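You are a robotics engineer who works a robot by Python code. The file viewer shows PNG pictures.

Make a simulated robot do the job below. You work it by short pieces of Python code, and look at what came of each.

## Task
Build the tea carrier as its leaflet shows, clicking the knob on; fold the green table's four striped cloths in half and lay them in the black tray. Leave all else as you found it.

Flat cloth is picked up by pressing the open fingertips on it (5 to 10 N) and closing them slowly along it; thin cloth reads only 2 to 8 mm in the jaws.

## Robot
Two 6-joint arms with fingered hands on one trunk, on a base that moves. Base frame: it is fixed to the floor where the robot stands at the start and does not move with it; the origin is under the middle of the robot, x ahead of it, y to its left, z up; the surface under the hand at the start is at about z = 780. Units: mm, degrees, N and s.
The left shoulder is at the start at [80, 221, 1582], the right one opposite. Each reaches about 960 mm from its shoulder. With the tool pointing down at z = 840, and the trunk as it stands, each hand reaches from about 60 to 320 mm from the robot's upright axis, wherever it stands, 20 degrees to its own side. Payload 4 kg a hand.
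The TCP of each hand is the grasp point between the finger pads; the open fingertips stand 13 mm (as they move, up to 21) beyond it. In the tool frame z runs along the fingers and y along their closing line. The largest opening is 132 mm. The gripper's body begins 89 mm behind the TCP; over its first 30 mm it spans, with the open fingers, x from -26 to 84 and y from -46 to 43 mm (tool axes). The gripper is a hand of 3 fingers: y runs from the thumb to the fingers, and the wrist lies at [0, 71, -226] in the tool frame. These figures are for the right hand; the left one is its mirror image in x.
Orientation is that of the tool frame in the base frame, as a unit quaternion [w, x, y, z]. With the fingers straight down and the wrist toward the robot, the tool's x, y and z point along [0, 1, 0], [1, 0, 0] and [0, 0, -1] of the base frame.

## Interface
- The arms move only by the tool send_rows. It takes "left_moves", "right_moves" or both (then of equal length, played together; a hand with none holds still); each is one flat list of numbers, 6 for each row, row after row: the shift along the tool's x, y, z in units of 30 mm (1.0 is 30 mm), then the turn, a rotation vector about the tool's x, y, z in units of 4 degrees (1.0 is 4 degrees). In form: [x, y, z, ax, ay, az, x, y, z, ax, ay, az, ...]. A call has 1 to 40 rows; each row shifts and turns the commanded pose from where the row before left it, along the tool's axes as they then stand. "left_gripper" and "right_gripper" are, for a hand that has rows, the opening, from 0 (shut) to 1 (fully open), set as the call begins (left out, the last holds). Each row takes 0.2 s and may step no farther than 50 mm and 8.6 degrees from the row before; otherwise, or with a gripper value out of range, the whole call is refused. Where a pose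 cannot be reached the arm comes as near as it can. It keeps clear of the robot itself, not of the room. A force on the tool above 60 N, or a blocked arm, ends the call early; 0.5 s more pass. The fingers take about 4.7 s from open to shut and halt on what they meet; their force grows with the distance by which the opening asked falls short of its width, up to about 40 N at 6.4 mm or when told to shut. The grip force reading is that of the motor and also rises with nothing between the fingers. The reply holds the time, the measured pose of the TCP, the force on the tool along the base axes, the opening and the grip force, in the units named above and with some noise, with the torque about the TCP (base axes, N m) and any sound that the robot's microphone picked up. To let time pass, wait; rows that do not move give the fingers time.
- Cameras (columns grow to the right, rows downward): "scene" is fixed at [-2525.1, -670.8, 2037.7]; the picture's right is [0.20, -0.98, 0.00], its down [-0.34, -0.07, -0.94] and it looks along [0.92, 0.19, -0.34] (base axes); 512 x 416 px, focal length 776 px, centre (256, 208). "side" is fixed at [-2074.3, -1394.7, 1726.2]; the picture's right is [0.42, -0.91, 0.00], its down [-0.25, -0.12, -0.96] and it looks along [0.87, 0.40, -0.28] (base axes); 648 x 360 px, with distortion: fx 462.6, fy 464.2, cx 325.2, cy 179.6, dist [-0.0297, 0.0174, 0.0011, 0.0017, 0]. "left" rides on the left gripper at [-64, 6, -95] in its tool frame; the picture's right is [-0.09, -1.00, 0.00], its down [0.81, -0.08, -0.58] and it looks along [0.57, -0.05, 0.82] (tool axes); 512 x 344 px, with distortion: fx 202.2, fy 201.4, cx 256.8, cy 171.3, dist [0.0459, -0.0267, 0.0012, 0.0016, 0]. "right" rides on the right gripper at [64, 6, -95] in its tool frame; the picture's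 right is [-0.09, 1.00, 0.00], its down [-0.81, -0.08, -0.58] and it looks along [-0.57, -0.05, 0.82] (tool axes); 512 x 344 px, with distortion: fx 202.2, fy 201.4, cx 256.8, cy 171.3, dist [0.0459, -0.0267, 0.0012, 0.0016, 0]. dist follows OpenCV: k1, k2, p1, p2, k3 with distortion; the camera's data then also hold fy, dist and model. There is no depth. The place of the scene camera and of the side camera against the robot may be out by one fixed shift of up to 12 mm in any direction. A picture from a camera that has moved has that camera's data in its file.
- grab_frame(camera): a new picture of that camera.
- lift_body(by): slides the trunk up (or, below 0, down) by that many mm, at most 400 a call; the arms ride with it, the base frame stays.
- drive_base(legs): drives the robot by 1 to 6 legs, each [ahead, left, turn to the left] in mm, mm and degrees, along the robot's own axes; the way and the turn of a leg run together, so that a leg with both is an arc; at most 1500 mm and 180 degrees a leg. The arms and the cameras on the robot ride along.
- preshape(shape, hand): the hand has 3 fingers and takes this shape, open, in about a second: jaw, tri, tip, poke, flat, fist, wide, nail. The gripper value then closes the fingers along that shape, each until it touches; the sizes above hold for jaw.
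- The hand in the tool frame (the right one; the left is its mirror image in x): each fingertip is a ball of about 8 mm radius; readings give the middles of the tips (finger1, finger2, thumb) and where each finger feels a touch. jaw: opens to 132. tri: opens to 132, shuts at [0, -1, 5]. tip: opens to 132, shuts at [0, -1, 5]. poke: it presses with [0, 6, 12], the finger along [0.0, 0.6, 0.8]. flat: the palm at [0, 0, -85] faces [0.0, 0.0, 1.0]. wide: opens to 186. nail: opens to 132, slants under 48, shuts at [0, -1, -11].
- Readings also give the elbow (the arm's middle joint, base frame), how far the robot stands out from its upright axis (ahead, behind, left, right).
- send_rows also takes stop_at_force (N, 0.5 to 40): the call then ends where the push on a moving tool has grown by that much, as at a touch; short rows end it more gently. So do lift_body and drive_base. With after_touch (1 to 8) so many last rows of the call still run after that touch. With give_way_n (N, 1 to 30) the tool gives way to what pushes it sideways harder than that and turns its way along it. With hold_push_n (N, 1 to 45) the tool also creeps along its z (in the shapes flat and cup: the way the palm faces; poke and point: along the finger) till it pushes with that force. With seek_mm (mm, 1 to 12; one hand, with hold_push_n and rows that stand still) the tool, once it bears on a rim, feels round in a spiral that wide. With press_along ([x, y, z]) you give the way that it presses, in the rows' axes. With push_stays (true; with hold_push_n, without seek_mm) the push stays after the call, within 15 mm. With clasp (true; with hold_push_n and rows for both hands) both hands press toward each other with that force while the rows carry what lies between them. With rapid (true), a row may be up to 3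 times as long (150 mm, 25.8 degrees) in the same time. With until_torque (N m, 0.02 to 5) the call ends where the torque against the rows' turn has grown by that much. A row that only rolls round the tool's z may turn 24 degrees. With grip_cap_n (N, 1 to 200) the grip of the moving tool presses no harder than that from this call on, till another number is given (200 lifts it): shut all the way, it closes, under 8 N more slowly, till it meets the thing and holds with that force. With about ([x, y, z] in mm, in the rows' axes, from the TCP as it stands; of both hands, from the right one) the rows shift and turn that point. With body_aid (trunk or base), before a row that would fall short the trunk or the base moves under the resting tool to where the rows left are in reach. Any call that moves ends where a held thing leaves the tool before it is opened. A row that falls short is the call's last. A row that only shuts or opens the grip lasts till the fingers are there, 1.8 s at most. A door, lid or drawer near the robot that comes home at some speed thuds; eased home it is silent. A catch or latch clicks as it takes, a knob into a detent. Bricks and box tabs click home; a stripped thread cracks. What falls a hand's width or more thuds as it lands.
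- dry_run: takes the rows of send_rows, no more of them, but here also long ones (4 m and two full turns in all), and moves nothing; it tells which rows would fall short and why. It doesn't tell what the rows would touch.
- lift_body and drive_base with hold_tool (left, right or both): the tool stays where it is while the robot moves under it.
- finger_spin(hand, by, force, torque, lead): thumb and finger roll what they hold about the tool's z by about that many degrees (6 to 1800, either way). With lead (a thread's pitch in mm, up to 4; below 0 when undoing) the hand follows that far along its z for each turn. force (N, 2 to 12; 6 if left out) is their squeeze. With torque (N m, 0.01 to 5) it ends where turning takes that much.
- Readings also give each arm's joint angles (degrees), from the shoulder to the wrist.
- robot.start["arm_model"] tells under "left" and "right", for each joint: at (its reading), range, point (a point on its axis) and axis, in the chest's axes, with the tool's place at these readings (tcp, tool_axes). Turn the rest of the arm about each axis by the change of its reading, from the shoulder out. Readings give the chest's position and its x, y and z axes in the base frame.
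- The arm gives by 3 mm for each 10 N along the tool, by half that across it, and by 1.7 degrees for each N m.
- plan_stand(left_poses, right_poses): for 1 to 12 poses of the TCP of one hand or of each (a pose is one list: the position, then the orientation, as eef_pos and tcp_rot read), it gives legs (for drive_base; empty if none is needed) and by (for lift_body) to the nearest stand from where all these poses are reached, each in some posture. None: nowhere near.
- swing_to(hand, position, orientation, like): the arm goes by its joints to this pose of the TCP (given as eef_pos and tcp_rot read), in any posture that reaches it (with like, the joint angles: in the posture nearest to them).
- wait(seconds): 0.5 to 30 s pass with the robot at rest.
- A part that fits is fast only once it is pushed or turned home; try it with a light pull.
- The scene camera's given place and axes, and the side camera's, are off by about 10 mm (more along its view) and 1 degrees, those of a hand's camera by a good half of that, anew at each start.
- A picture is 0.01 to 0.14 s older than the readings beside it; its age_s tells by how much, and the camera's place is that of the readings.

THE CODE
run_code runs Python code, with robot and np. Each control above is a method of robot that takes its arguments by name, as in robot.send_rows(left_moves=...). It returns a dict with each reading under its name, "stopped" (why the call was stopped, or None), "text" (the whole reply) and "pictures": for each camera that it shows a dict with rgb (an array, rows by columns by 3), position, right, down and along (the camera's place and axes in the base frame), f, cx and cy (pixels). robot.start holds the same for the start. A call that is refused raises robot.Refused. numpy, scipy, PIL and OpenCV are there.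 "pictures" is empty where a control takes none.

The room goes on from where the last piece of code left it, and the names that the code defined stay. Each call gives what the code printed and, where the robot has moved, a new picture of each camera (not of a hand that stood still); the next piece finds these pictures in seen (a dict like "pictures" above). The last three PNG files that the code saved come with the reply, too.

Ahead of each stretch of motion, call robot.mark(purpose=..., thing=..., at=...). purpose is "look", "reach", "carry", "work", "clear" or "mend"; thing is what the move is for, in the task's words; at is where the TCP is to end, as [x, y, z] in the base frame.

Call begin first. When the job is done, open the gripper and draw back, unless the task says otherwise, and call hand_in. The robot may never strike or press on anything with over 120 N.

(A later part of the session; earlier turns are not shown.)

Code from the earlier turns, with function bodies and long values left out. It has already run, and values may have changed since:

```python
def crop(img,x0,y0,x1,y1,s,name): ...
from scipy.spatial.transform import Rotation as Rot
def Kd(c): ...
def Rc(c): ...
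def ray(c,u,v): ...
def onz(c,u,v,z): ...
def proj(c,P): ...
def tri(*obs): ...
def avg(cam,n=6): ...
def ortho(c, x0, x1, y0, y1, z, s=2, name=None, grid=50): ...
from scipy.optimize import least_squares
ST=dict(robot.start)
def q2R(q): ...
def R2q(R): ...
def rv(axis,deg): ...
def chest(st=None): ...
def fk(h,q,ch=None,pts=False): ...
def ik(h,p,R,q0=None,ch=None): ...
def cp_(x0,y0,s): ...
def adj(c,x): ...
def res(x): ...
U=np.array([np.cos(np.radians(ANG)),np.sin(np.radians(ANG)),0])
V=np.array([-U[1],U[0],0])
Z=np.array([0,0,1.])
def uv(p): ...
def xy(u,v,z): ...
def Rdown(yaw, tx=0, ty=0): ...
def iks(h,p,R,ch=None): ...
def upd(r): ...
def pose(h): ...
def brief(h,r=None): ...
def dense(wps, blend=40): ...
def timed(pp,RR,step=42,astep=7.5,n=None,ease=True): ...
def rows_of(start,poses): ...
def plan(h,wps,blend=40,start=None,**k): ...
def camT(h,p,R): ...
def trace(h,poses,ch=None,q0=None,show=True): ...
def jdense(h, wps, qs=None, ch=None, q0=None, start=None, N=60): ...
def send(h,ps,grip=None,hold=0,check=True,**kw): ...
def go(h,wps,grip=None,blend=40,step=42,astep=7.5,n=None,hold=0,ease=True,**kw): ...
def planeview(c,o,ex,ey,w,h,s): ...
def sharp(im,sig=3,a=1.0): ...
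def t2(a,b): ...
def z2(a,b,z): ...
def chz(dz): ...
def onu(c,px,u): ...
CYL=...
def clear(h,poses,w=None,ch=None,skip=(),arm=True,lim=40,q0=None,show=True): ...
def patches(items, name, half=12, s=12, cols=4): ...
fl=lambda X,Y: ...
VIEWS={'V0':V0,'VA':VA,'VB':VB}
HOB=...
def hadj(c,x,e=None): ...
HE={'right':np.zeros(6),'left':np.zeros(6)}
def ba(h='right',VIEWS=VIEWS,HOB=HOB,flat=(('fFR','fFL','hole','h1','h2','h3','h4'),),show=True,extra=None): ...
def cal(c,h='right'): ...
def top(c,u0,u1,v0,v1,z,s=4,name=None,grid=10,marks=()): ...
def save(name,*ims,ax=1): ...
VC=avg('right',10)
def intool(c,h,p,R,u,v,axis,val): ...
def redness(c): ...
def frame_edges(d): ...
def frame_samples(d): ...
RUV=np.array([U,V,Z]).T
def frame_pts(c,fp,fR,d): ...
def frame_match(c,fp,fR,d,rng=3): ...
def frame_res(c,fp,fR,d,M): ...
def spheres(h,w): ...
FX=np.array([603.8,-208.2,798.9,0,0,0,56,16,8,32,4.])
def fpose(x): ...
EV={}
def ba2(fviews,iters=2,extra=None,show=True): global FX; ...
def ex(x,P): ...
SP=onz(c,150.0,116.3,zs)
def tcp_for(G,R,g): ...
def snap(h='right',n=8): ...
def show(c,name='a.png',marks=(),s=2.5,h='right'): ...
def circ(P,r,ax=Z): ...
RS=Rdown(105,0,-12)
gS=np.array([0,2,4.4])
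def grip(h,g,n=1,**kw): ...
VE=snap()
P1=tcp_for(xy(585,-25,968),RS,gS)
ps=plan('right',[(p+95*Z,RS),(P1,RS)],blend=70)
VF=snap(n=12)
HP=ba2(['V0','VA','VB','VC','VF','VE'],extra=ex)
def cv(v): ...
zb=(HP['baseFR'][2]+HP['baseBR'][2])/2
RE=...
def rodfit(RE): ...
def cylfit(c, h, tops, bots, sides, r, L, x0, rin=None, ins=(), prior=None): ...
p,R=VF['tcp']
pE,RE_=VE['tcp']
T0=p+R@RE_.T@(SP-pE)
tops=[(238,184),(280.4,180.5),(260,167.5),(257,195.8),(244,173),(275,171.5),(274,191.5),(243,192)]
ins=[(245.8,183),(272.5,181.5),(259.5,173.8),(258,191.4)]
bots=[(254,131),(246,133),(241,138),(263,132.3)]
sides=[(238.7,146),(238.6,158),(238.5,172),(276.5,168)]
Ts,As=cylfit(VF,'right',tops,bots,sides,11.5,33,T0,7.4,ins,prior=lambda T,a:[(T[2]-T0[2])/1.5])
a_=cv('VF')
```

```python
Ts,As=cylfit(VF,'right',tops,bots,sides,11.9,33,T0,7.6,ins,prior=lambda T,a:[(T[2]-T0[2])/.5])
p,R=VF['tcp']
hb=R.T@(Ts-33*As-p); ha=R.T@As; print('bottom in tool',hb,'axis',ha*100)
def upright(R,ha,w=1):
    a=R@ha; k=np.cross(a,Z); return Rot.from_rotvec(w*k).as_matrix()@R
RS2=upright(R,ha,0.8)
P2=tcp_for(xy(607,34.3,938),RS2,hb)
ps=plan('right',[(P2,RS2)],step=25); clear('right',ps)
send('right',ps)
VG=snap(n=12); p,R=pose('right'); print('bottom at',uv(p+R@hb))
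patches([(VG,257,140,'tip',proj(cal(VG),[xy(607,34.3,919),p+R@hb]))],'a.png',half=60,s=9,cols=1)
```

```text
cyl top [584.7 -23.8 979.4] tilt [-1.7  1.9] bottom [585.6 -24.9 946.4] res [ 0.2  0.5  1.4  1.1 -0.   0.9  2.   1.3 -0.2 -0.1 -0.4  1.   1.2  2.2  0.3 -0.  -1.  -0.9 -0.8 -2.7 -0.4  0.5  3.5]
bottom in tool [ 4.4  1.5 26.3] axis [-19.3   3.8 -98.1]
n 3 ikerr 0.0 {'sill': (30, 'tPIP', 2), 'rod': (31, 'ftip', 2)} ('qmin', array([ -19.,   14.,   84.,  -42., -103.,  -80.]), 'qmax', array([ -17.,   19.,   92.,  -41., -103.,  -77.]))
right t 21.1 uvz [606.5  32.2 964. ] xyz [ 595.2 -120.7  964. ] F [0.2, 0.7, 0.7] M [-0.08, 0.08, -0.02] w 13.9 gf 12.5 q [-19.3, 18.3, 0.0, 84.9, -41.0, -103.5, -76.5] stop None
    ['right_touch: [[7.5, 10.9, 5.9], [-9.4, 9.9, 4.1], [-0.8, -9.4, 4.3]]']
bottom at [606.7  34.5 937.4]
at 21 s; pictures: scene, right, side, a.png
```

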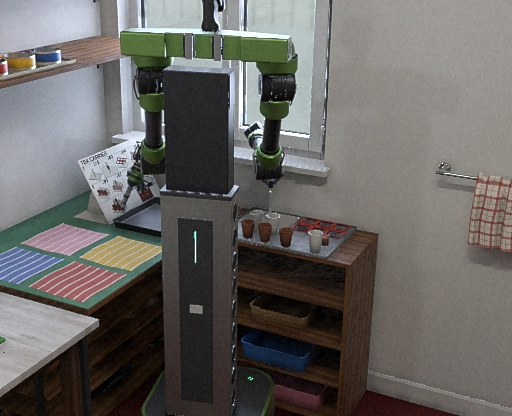

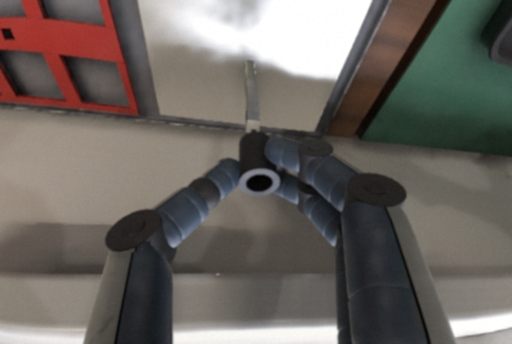

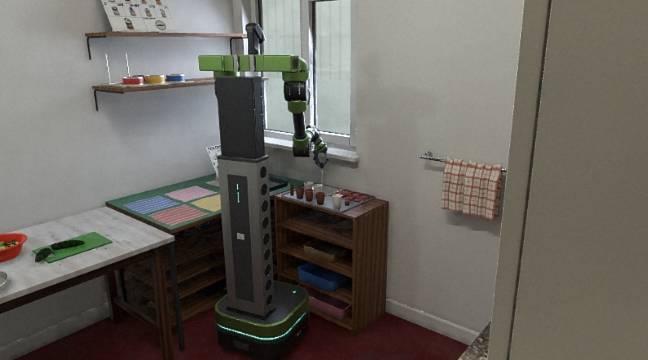

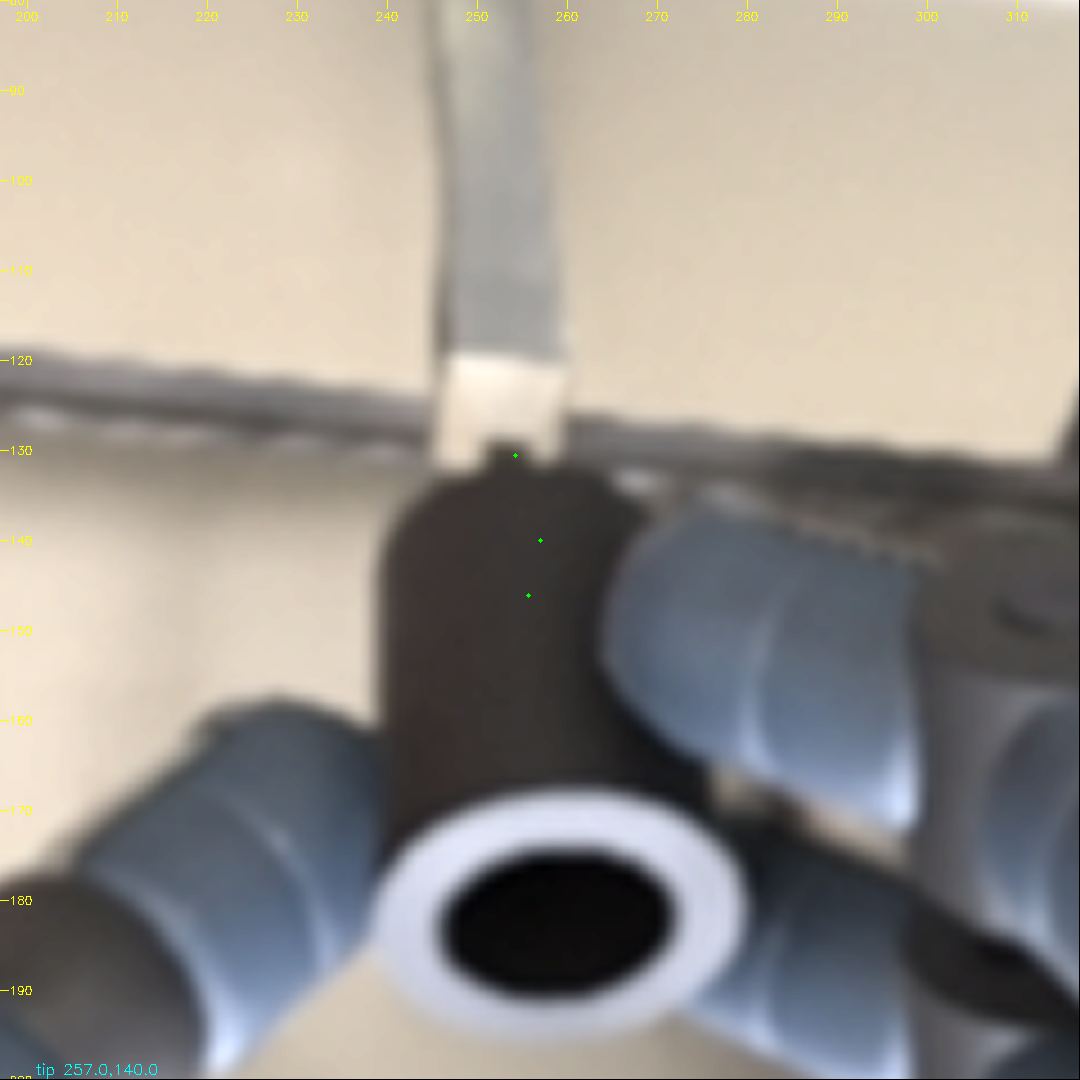

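```python
VIEWS['VG']=VG; RE['VG']={'L':[(245,118),(244.6,124)],'R':[(260.2,120.5),(257.7,100)],'M':[(246.7,118)]}
ROD=rodfit(RE)
p,R=pose('right')
Pa=tcp_for(xy(ROD[0],ROD[1],925),R,hb); Pb=Pa.copy(); Pb[2]=839
ps=plan('right',[(Pa,R),(Pb,R)],blend=5,step=8,ease=False); clear('right',ps,skip=('rod',))
robot.mark(purpose='work',thing='the black spacer, slid down the rod',at=Pb.tolist())
r=send('right',ps,stop_at_force=5)
VH=snap(); show(VH)
```

```text
rod [605.   32.9   9.7] res [ 0.1  1.   0.9  0.  -0.2  0.2  0.5  0.3 -0.5 -1.2 -0.2  0.5 -0.4 -0.3 -0.1  0.  -0.1 -0.1 -0.8  0.2 -0.  -0.2 -0.3  0.3  0.1  0.2 -0.6 -0.7  0.  -0.  -0.7
  0.2 -0.1 -0.1] sd [0.4 0.2 0.2]
n 16 ikerr 0.0 {'sill': (21, 'tab', 5)} ('qmin', array([ -19.,   18.,   61.,  -41., -102.,  -76.]), 'qmax', array([-19.,  20.,  83., -40., -86., -63.]))
right t 26.5 uvz [605.5  31.3 839. ] xyz [ 594.  -121.3  839. ] F [0.7, 0.4, 0.4] M [-0.05, 0.18, -0.03] w 13.6 gf 12.3 q [-19.3, 19.6, 0.0, 62.0, -39.7, -86.9, -62.5] stop None
    ['right_touch: [[7.3, 9.8, 6.0], [-9.1, 9.5, 3.7], [0.4, -9.9, 4.3]]']
at 27 s; pictures: scene, right, side, a.png
```

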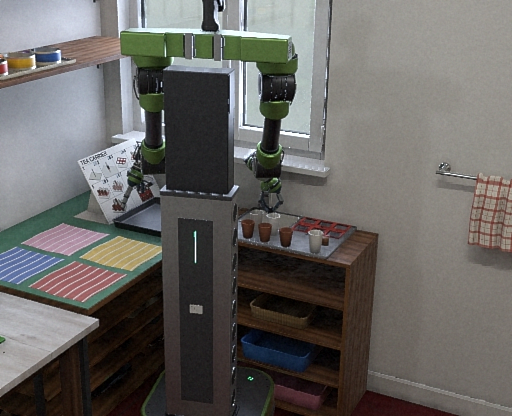

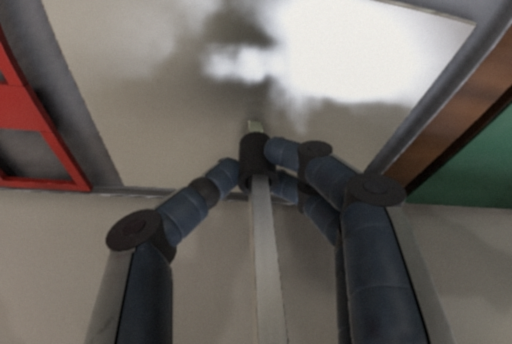

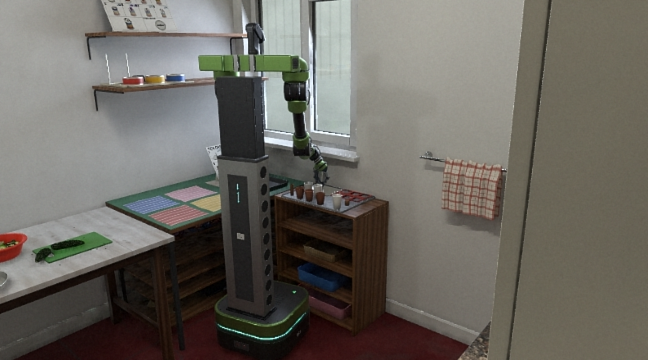

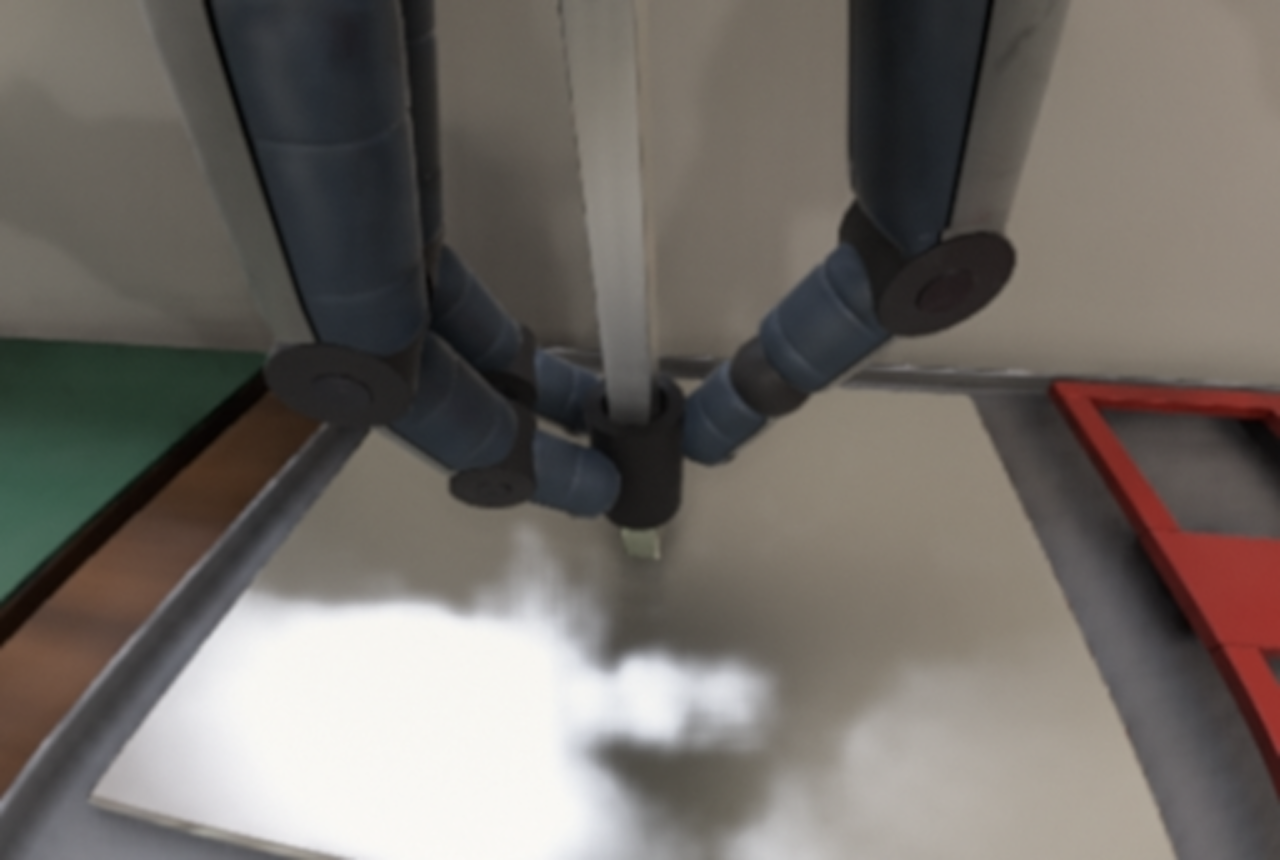

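```python
for yaw,ty in [(90,0),(90,-3),(90,-5),(95,-3)]:
    R=Rdown(yaw,0,ty); print(yaw,ty)
    for dz in (0,30,50):
        print('  ',dz,[(q[5].round(),q[3].round(),round(e)) for q,e in [ik('right',xy(*P),R,ch=chz(dz)) for P in [(563,-209,802),(563,-209,900),(564,33,936),(564,33,828)]]])
VIEWS['VH']=VH
for px in [fl(90,797),fl(972,397),fl(372,428)]: print(uv(onz(cal(VH),*px,789)),uv(onz(cal(VH),*px,787)))
print(uv(onz(cal(VH),*fl(643,559),789)))
```

```text
90 0
   0 [(np.float64(-86.0), np.float64(68.0), 0), (np.float64(-99.0), np.float64(88.0), 0), (np.float64(-115.0), np.float64(74.0), 7), (np.float64(-100.0), np.float64(50.0), 0)]
   30 [(np.float64(-81.0), np.float64(60.0), 0), (np.float64(-95.0), np.float64(83.0), 0), (np.float64(-112.0), np.float64(69.0), 0), (np.float64(-93.0), np.float64(38.0), 0)]
   50 [(np.float64(-78.0), np.float64(54.0), 0), (np.float64(-93.0), np.float64(79.0), 0), (np.float64(-109.0), np.float64(65.0), 0), (np.float64(-87.0), np.float64(26.0), 0)]
90 -3
   0 [(np.float64(-84.0), np.float64(71.0), 0), (np.float64(-97.0), np.float64(90.0), 0), (np.float64(-115.0), np.float64(76.0), 2), (np.float64(-99.0), np.float64(53.0), 0)]
   30 [(np.float64(-80.0), np.float64(63.0), 0), (np.float64(-94.0), np.float64(85.0), 0), (np.float64(-112.0), np.float64(71.0), 0), (np.float64(-93.0), np.float64(43.0), 0)]
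   50 [(np.float64(-77.0), np.float64(57.0), 0), (np.float64(-91.0), np.float64(81.0), 0), (np.float64(-109.0), np.float64(67.0), 0), (np.float64(-88.0), np.float64(33.0), 0)]
90 -5
   0 [(np.float64(-83.0), np.float64(73.0), 0), (np.float64(-96.0), np.float64(92.0), 0), (np.float64(-115.0), np.float64(78.0), 0), (np.float64(-99.0), np.float64(55.0), 0)]
   30 [(np.float64(-79.0), np.float64(65.0), 0), (np.float64(-92.0), np.float64(87.0), 0), (np.float64(-111.0), np.float64(73.0), 0), (np.float64(-93.0), np.float64(45.0), 0)]
   50 [(np.float64(-76.0), np.float64(59.0), 0), (np.float64(-90.0), np.float64(83.0), 0), (np.float64(-108.0), np.float64(69.0), 0), (np.float64(-88.0), np.float64(37.0), 0)]
95 -3
   0 [(np.float64(-81.0), np.float64(72.0), 0), (np.float64(-94.0), np.float64(92.0), 0), (np.float64(-113.0), np.float64(78.0), 0), (np.float64(-97.0), np.float64(55.0), 0)]
   30 [(np.float64(-77.0), np.float64(65.0), 0), (np.float64(-90.0), np.float64(86.0), 0), (np.float64(-109.0), np.float64(73.0), 0), (np.float64(-91.0), np.float64(45.0), 0)]
   50 [(np.float64(-74.0), np.float64(59.0), 0), (np.float64(-88.0), np.float64(83.0), 0), (np.float64(-106.0), np.float64(69.0), 0), (np.float64(-87.0), np.float64(37.0), 0)]
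[524.7 145.1 789. ] [524.8 147.1 787. ]
[686.2 -80.2 789. ] [688.8 -81.7 787. ]
[645.2 145.8 789. ] [647.2 147.8 787. ]
[600.2  32.9 789. ]
at 27 s; pictures: none, as the robot has not moved
```

```python
CYL['rod']=(605,33,7,920)
robot.mark(purpose='clear',thing='the black spacer',at=(pose('right')[0]+30*Z).tolist())
r=grip('right',30/132,2)
print([l for l in r['text'].split('\n') if 'right' in l][-4:])
r=upd(robot.lift_body(by=30)); brief('right')
VI=snap(); show(VI)
R90=Rdown(89.7)
ps=plan('right',[(xy(560,22,880),Rdown(100,0,-8)),(xy(563,-209,880),R90),(xy(563,-209,838),R90)],blend=[30,40],step=32,n=14); clear('right',ps,w=60);clear('right',ps,w=108)
```

```text
right t 27.9 uvz [605.4  31.4 838.9] xyz [ 594.  -121.2  838.9] F [0.8, 0.3, 0.3] M [-0.01, 0.16, -0.02] w 28.2 gf 0.0 q [-19.3, 19.6, 0.0, 62.0, -39.7, -86.9, -62.5] stop None
   tips [[11.7, 22.6, 5.7], [-11.9, 22.8, 6.0], [-0.1, -24.4, 4.8]]
['right_fingertips: [[11.7, 22.6, 5.7], [-11.9, 22.8, 6.0], [-0.1, -24.4, 4.8]]', 'right_joint angles: [-19.3, 19.6, 0.0, 62.0, -39.7, -86.9, -62.5]', 'right_elbow: [232.0, -167.0, 1151.0]', "right joints allow a turn about the tool's z of: [250.0, -90.0]"]
right t 29.1 uvz [605.2  31.3 868. ] xyz [ 593.8 -121.2  868. ] F [1.1, 0.8, 0.0] M [-0.1, 0.2, -0.06] w 28.2 gf 0.1 q [-19.3, 19.6, 0.0, 61.8, -39.7, -86.7, -62.4] stop None
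n 14 ikerr 0.0 {'sill': (33, 'tab', 0), 'rod': (21, 'ftip', 0), 'w1': (34, 'ftip', 2), 'w2': (38, 'ftip', 5)} ('qmin', array([-20.,   8.,  63., -40., -97., -81.]), 'qmax', array([  7.,  19.,  79., -39., -87., -62.]))
n 14 ikerr 0.0 {'sill': (33, 'tab', 0), 'rod': (26, 'ftip', 3), 'w1': (31, 'ftip', 3), 'w2': (37, 'ftip', 6)} ('qmin', array([-20.,   8.,  63., -40., -97., -81.]), 'qmax', array([  7.,  19.,  79., -39., -87., -62.]))
at 29 s; pictures: scene, right, left, side, a.png
```

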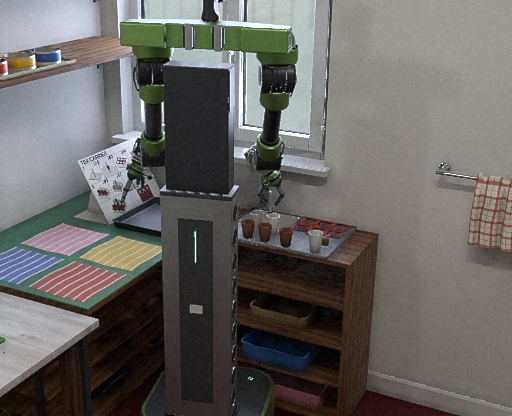

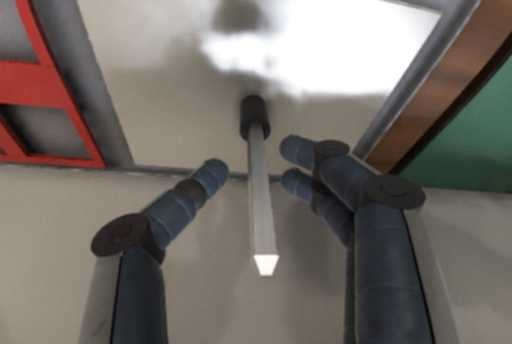

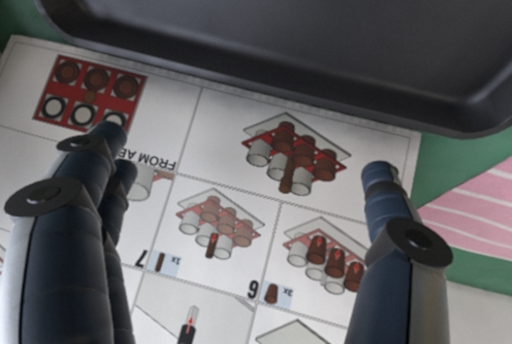

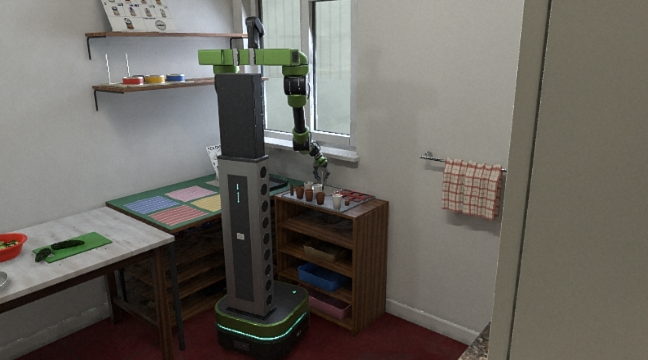

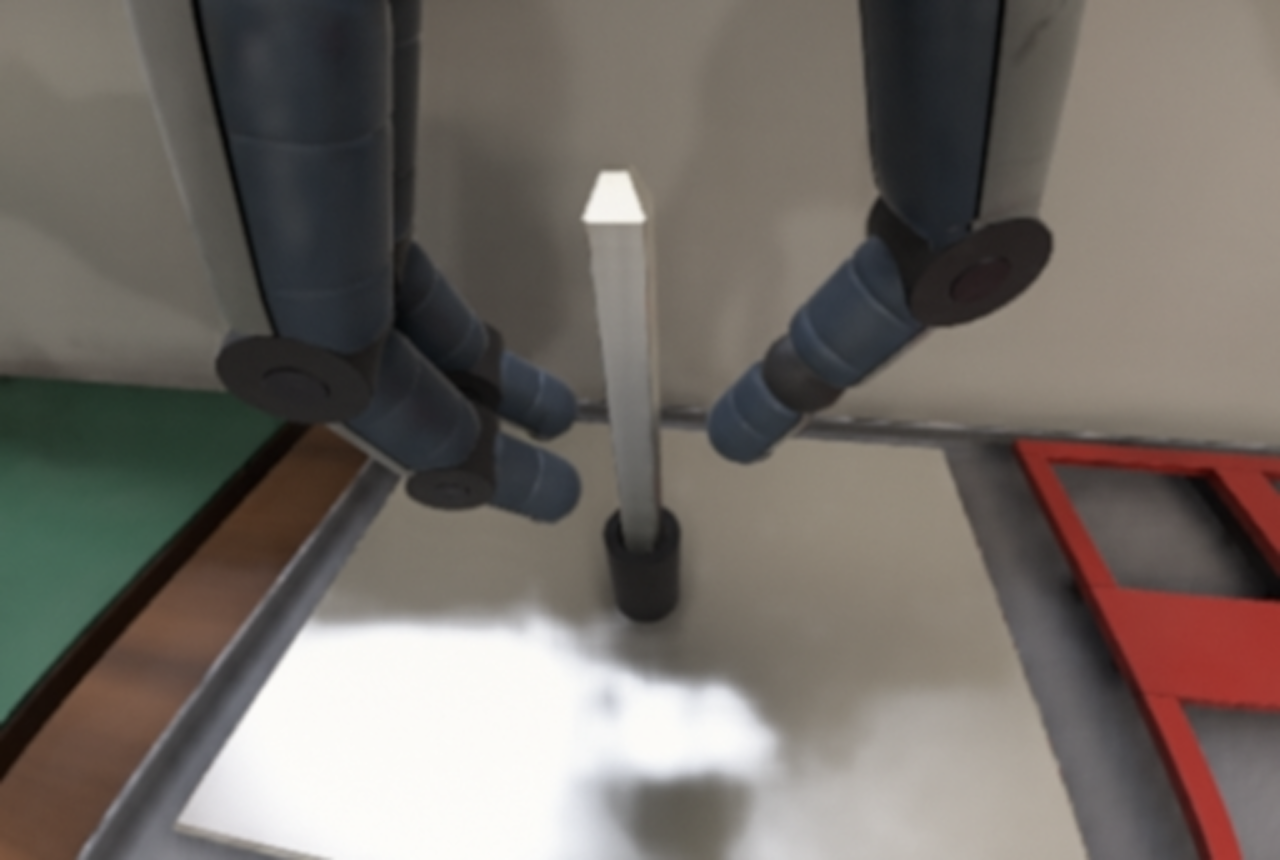

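```python
robot.mark(purpose='reach',thing='the red frame of the tea carrier',at=xy(563,-209,802).tolist())
send('right',ps,grip=108/132)
print(ST['right_fingertips'])
VJ=snap(); show(VJ)
VIEWS['VI']=VI; VIEWS['VJ']=VJ
patches([(VI,*fl(583,220),'shL'),(VI,*fl(647,222),'shR'),(VI,*fl(600,170),'tpL'),(VI,*fl(629,170),'tpR'),(VI,*fl(176,824),'FL'),(VI,*fl(942,448),'BR'),(VH,*fl(90,797),'FL'),(VH,*fl(972,397),'BR')],'b.png',half=12,s=12)
```

```text
right t 32.4 uvz [ 562.7 -209.6  837.8] xyz [ 492.3 -343.8  837.8] F [0.2, 0.3, 0.9] M [-0.02, 0.05, 0.0] w 107.4 gf 0.1 q [7.5, 9.7, 0.0, 70.8, -39.3, -87.4, -78.3] stop None
[[11.7, 62.1, 5.8], [-11.7, 62.3, 5.3], [-0.3, -62.9, 4.4]]
at 32 s; pictures: scene, right, side, a.png, b.png
```

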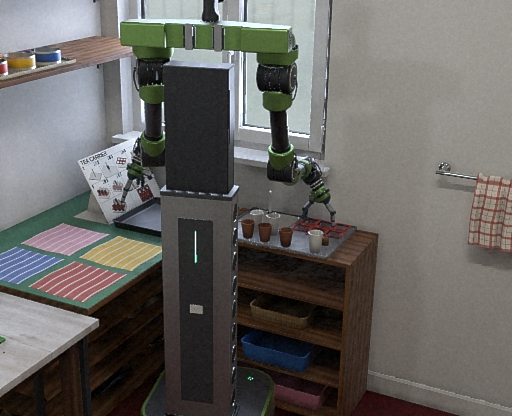

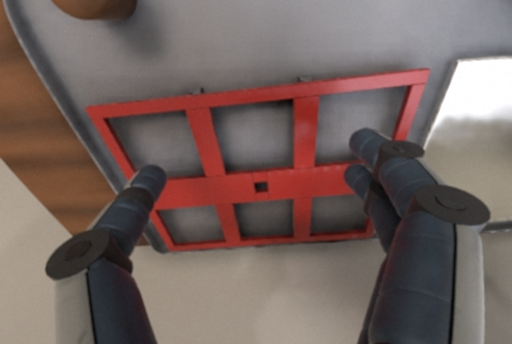

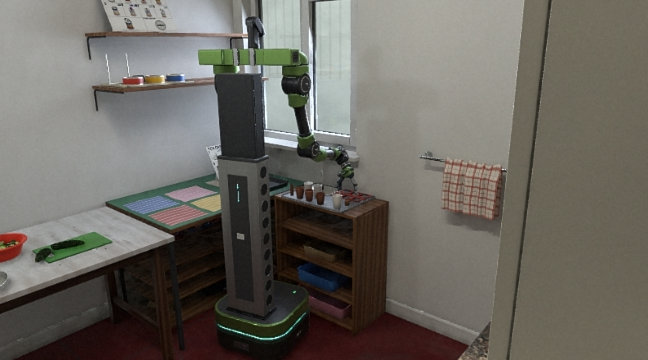

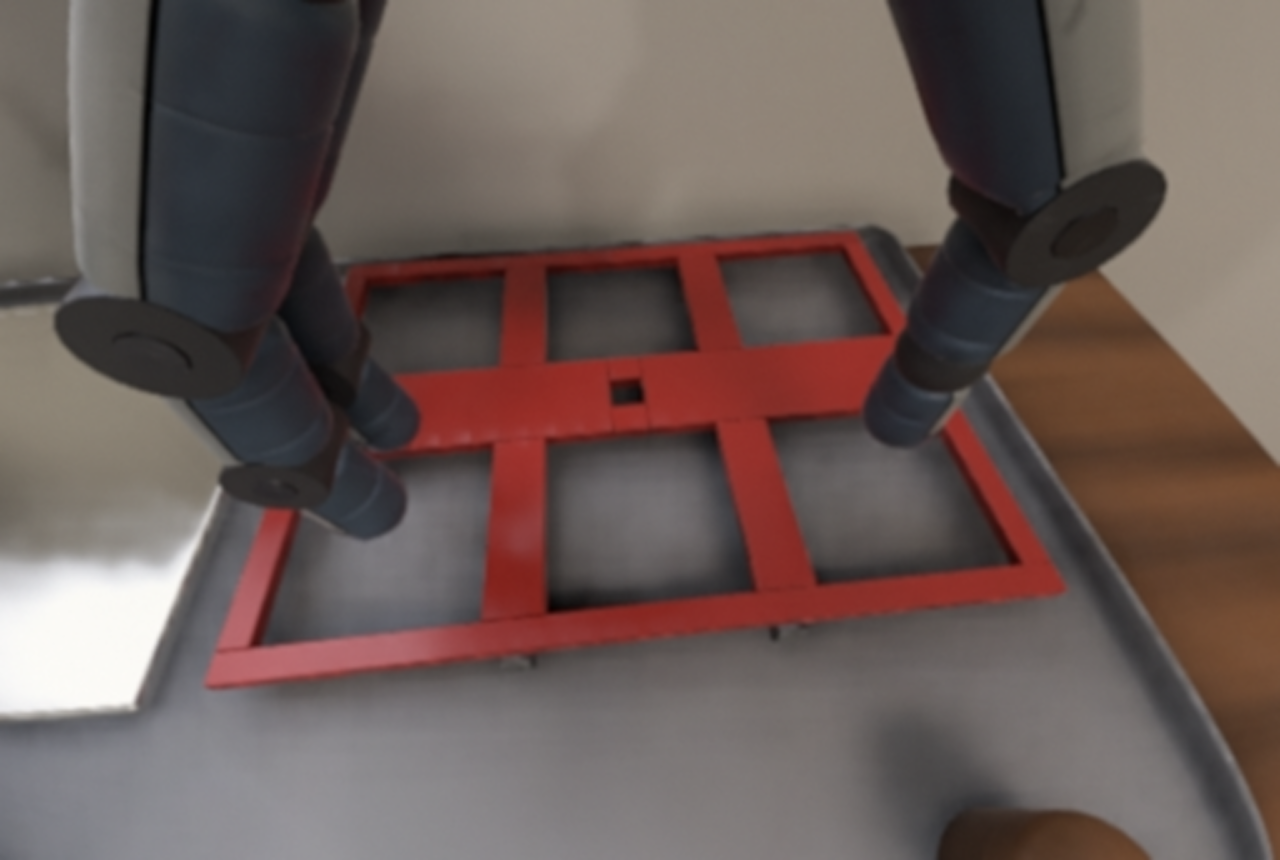

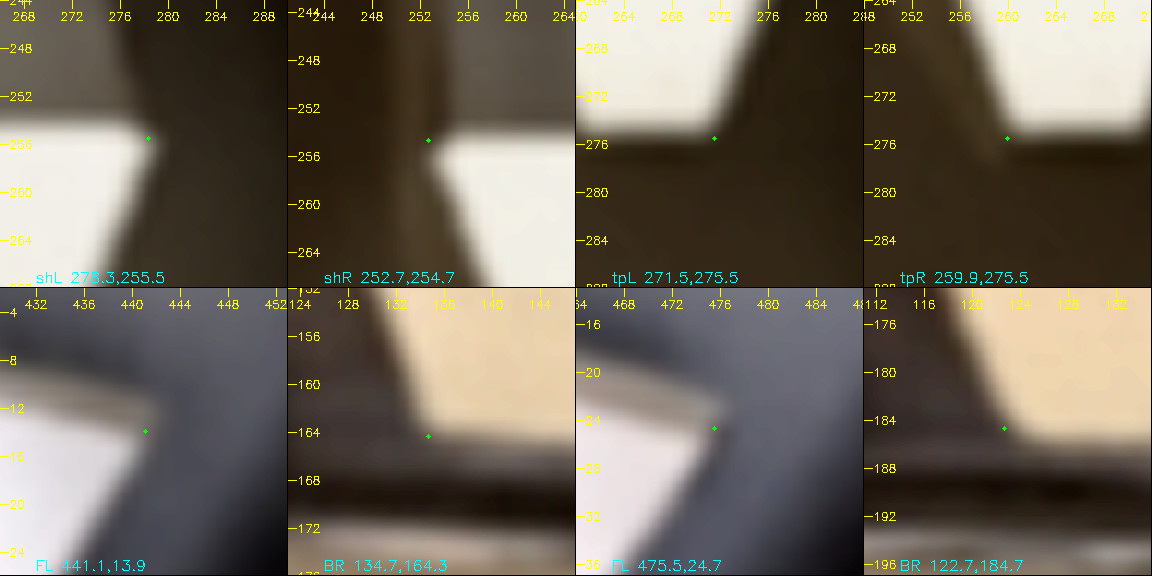

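```python
HOB['baseBR'].update({'VI':(134.6,164.3),'VH':(123.6,185.6)})
HOB['baseFL']={'VF':(417.9,24.3),'VI':(441.0,14.0),'VH':(475.4,24.8)}
HOB['rsL']={'VI':(278.5,254.8),'VG':(260.2,120.5)}; HOB['rsR']={'VI':(253,254.6),'VG':(246.7,119.2)}
HOB['baseFR']['VJ']=fl(137,708)
HP=ba2(['V0','VA','VB','VC','VF','VE','VI','VJ'],extra=ex)
print({v:EV[v][3:].round(1).tolist() for v in EV})
def framefit(c,x0,iters=3,rng=4,h='right'):
    cc=cal(c,h); x=np.array(x0,float)
    for it in range(iters):
        M=frame_match(cc,*fpose(x),FX[6:],rng if it==0 else 3)
        s=least_squares(lambda x:frame_res(cc,*fpose(x),FX[6:],M)/.5,x,loss='soft_l1'); x=s.x
    print('frame',np.round(x,2).tolist(),'n',len(M),'rms',round(s.fun.std()*.5,2),'sd',np.round(np.sqrt(np.diag(np.linalg.inv(s.jac.T@s.jac))),2).tolist()); return x
xJ=framefit(VJ,FX[:6])
c=cv('VJ'); print('hole',[uv(onz(c,*fl(*a),FX[2])) for a in [(611,379),(641,377),(643,402),(612,404)]])
c=cv('VI'); print('tip',[uv(onu(c,px,603)) for px in [(271.4,275),(260,275)]])
```

```text
cost 159.0 {'V0': 53, 'VA': 151, 'VB': 142, 'VC': 100, 'VF': 99, 'VE': 85, 'VI': 37, 'VJ': 128} HE [-0.35, -0.13, 0.61, 1.67, -3.73, -3.26] sd [0.1, 0.12, 0.11, 0.49, 0.71, 1.02]
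frame [ 604.2 -209.1  799.2    0.     0.1   -0.2   55.7   16.4    7.9   32.4    4.4] [0.6 0.5 1.2 0.1 0.1 0.1 0.2 0.1 0.1 0.2 0.2]
sp [ 468.3 -137.3  816.3] [2.  1.2 3.8]
baseFR [524.1 -77.3 787.5] [0.9 0.9 1.6]
rodtop [608.7  33.9 918.7] [4.8 3.9 2.1]
shBR [ 695.7 -433.9  779.4] [1.5 1.9 2.2]
baseBR [686.3 -79.1 790.1] [1.  0.8 1.4]
baseFL [524.7 144.1 789.7] [1.3 3.3 4.1]
rsL [599.   38.3 916.8] [1.2 0.7 1.3]
rsR [599.3  28.1 916.7] [1.2 0.6 1.3]
{'V0': [0.3, -0.0, -0.2], 'VA': [0.2, 0.1, 0.2], 'VB': [-0.1, -0.0, 0.2], 'VC': [-0.1, 0.1, 0.2], 'VF': [0.0, -0.2, -0.0], 'VE': [0.1, -0.1, -0.7], 'VG': [-0.0, 0.2, -0.0], 'VH': [-0.1, -0.2, 0.1], 'VI': [-0.0, -0.0, 0.1], 'VJ': [-0.3, 0.0, -0.1]}
frame [604.55, -209.03, 799.27, -0.13, 0.05, -0.21] n 128 rms 0.45 sd [0.09, 0.1, 0.12, 0.1, 0.09, 0.07]
hole [array([ 610.1, -204. ,  799.2]), array([ 609.8, -214.5,  799.2]), array([ 598.7, -213.9,  799.2]), array([ 599. , -203.5,  799.2])]
tip [array([603. ,  35.6, 923. ]), array([603. ,  31.1, 923. ])]
at 32 s; pictures: none, as the robot has not moved
```

```python
ROD=np.array([604.5,33.1,10]); CYL['rod']=(604.5,33.1,7,923)
go('right',[(xy(563.5,-209.1,802.3),R90)],step=14,stop_at_force=6)
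VK=snap(); xK=framefit(VK,xJ)
r=grip('right',0,2,grip_cap_n=25)
VL=snap(); show(VL); xL=framefit(VL,xK)
```

```text
right t 34.3 uvz [ 563.6 -208.9  802.4] xyz [ 493.3 -343.4  802.4] F [0.8, 1.0, 0.9] M [-0.14, 0.14, -0.01] w 107.4 gf 0.0 q [7.1, 12.0, 0.0, 61.4, -40.2, -82.1, -73.3] stop None
frame [604.33, -208.86, 799.19, -0.17, 0.2, -0.31] n 120 rms 0.57 sd [0.07, 0.12, 0.07, 0.08, 0.07, 0.07]
right t 36.0 uvz [ 563.4 -209.1  802.1] xyz [ 493.1 -343.5  802.1] F [0.9, 1.1, 1.2] M [-0.11, 0.14, 0.0] w 80.2 gf 24.7 q [7.2, 12.0, 0.0, 61.4, -40.2, -82.0, -73.3] stop None
    ['right_touch: [[10.6, 43.9, 5.1], [-11.3, 43.0, 5.1], [0.5, -43.9, 4.0]]']
   tips [[11.8, 48.9, 4.7], [-12.3, 48.5, 5.0], [0.3, -49.7, 3.8]]
frame [604.41, -209.26, 799.28, -0.28, 0.23, -0.18] n 114 rms 0.67 sd [0.07, 0.11, 0.07, 0.08, 0.06, 0.07]
at 36 s; pictures: scene, right, side, a.png
```

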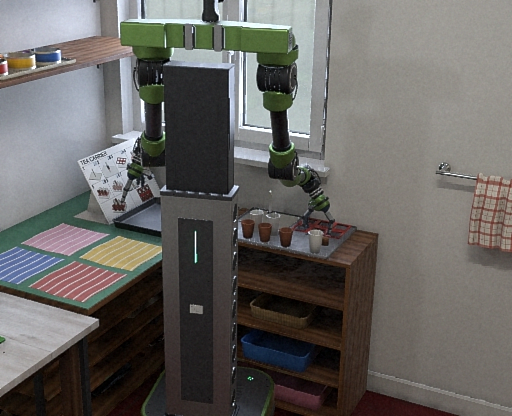

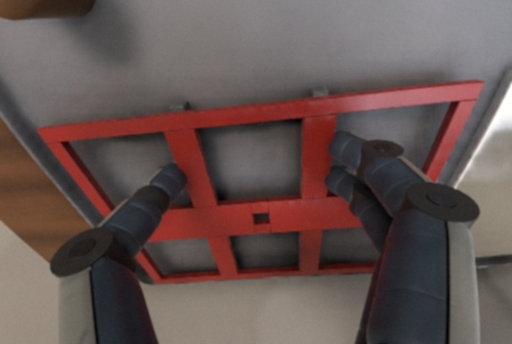

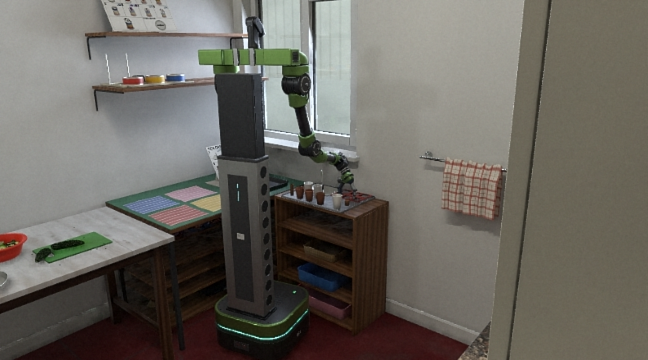

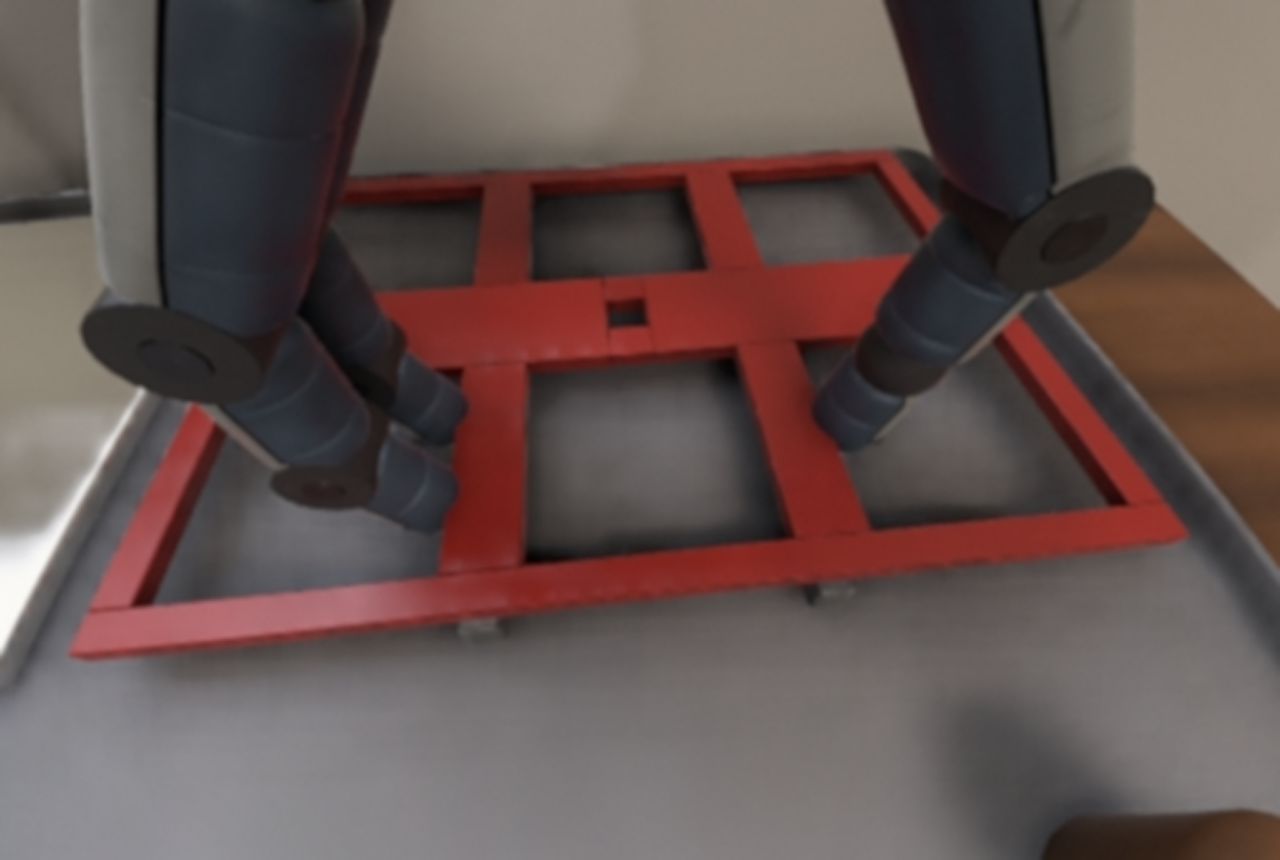

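```python
def xof(P,R): return np.r_[uv(P),np.degrees(Rot.from_matrix(RUV.T@R).as_rotvec())]
def rel(c,x): 
    p,R=c['tcp']; fp,fR=fpose(x); return R.T@(fp-p),R.T@fR
def predict(c,rl): 
    p,R=c['tcp']; return xof(p+R@rl[0],R@rl[1])
rl=rel(VL,xL)
p,R=pose('right')
robot.mark(purpose='carry',thing='the red frame, onto the rod',at=xy(563.5,33,829).tolist())
go('right',[(p+45*Z,R)],step=15)
VM=snap(); x0=predict(VM,rl); print(x0); xM=framefit(VM,x0,rng=5); show(VM)
```

```text
right t 37.6 uvz [ 563.3 -209.3  847.7] xyz [ 492.9 -343.7  847.7] F [0.6, 0.5, -1.5] M [-0.07, 0.15, -0.04] w 80.2 gf 24.6 q [7.2, 9.3, 0.0, 72.9, -39.8, -88.9, -79.1] stop None
    ['right_touch: [[10.9, 43.5, 5.3], [-11.8, 44.5, 4.3], [0.0, -44.0, 4.0]]']
[ 604.3 -209.5  844.8   -0.3    0.3   -0.2]
frame [604.28, -209.36, 842.33, -0.35, 3.57, -0.32] n 101 rms 0.49 sd [0.12, 0.13, 0.15, 0.11, 0.1, 0.09]
at 38 s; pictures: scene, right, side, a.png
```

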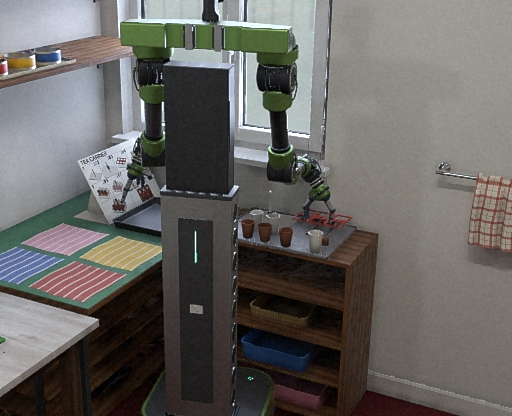

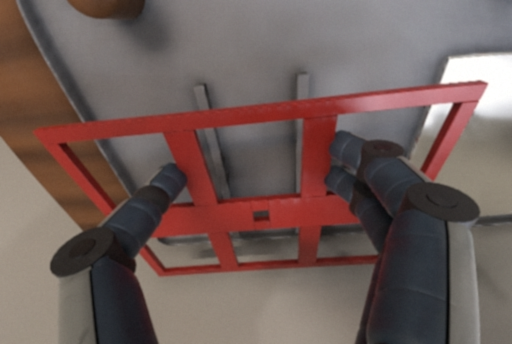

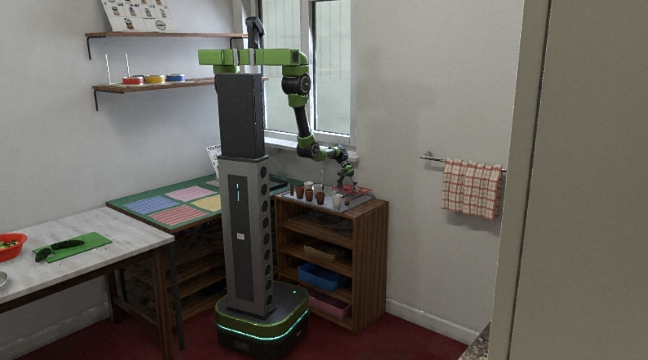

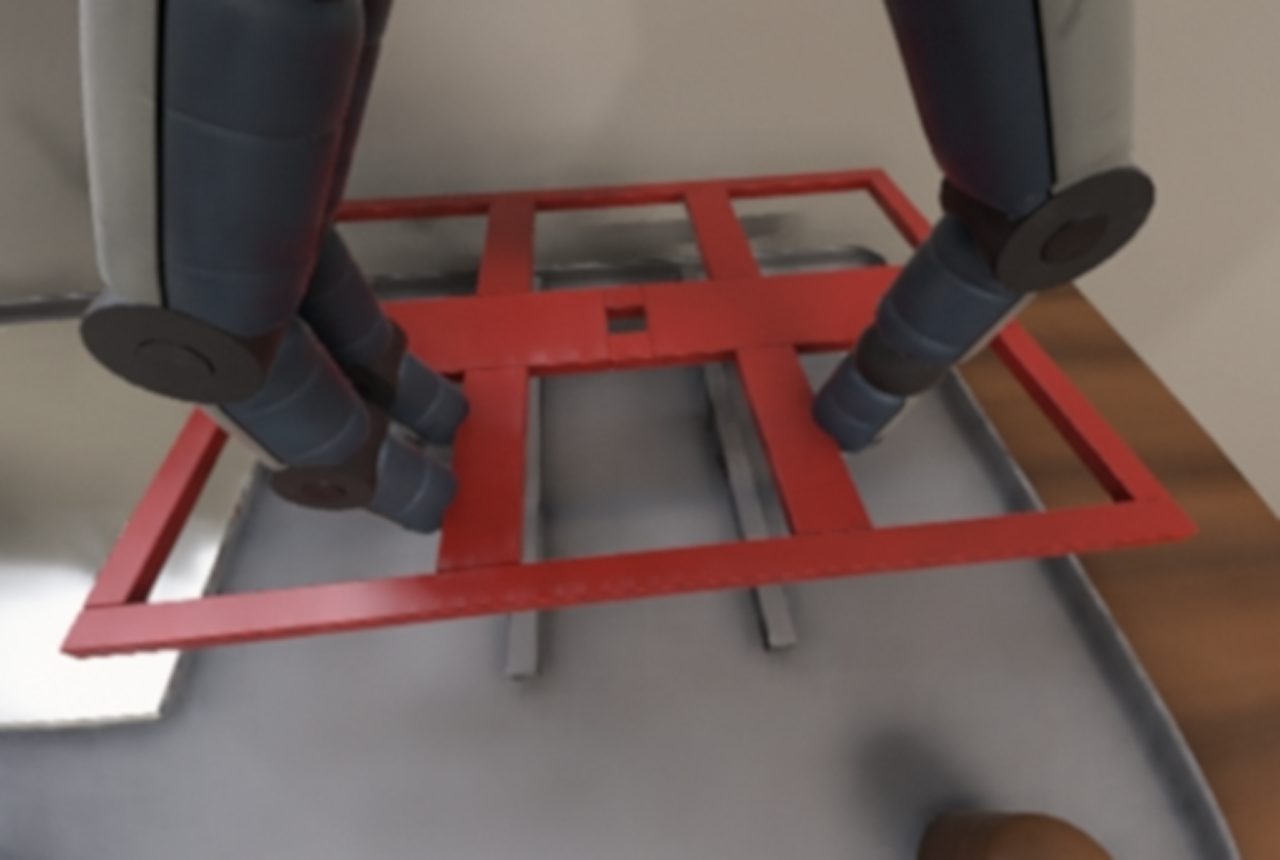

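```python
rl=rel(VM,xM)
def hand_for(x,rl):
    fp,fR=fpose(np.array(x,float)); R=fR@rl[1].T; return fp-R@rl[0],R
W1=hand_for([602,-200,950,0,0,0],rl); W2=hand_for([604.5,33.1,944,0,0,0],rl)
ps=plan('right',[W1,W2],blend=55,step=30); clear('right',ps)
print(np.array([predict({'tcp':x},rl)[:3] for x in ps]))
send('right',ps)
VN=snap(n=10); x0=predict(VN,rl); print(x0); xN=framefit(VN,x0,rng=5); show(VN,marks=[xy(604.5,33.1,923),xy(604.5,33.1,822)])
```

```text
n 13 ikerr 0.0 {'rod': (24, 'ftip', 9)} ('qmin', array([ -21.,    6.,   74.,  -41., -113.,  -85.]), 'qmax', array([  7.,  21.,  93., -37., -90., -62.]))
[[ 604.  -208.1  856.4]
 [ 603.4 -205.7  884.5]
 [ 602.8 -201.5  912.3]
 [ 602.4 -187.1  936. ]
 [ 602.4 -162.3  947.4]
 [ 602.7 -134.8  948.3]
 [ 603.  -107.3  947.6]
 [ 603.3  -79.8  946.9]
 [ 603.6  -52.2  946.2]
 [ 603.9  -24.7  945.5]
 [ 604.2    2.8  944.8]
 [ 604.4   23.5  944.2]
 [ 604.5   33.1  944. ]]
right t 41.0 uvz [562.6  33.2 946.6] xyz [ 553.  -108.7  946.6] F [0.0, 0.7, -1.2] M [-0.1, 0.07, -0.02] w 80.2 gf 24.9 q [-21.1, 19.9, 0.0, 75.0, -36.7, -113.2, -62.4] stop None
    ['right_touch: [[11.3, 44.1, 5.0], [-12.4, 43.1, 4.9], [-0.6, -43.6, 4.2]]']
[603.9  33.6 943.9   0.1  -0.1   0.1]
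frame [604.07, 33.22, 943.97, 0.3, -0.13, 0.25] n 99 rms 0.63 sd [0.1, 0.13, 0.1, 0.09, 0.08, 0.08]
at 41 s; pictures: scene, right, side, a.png
```

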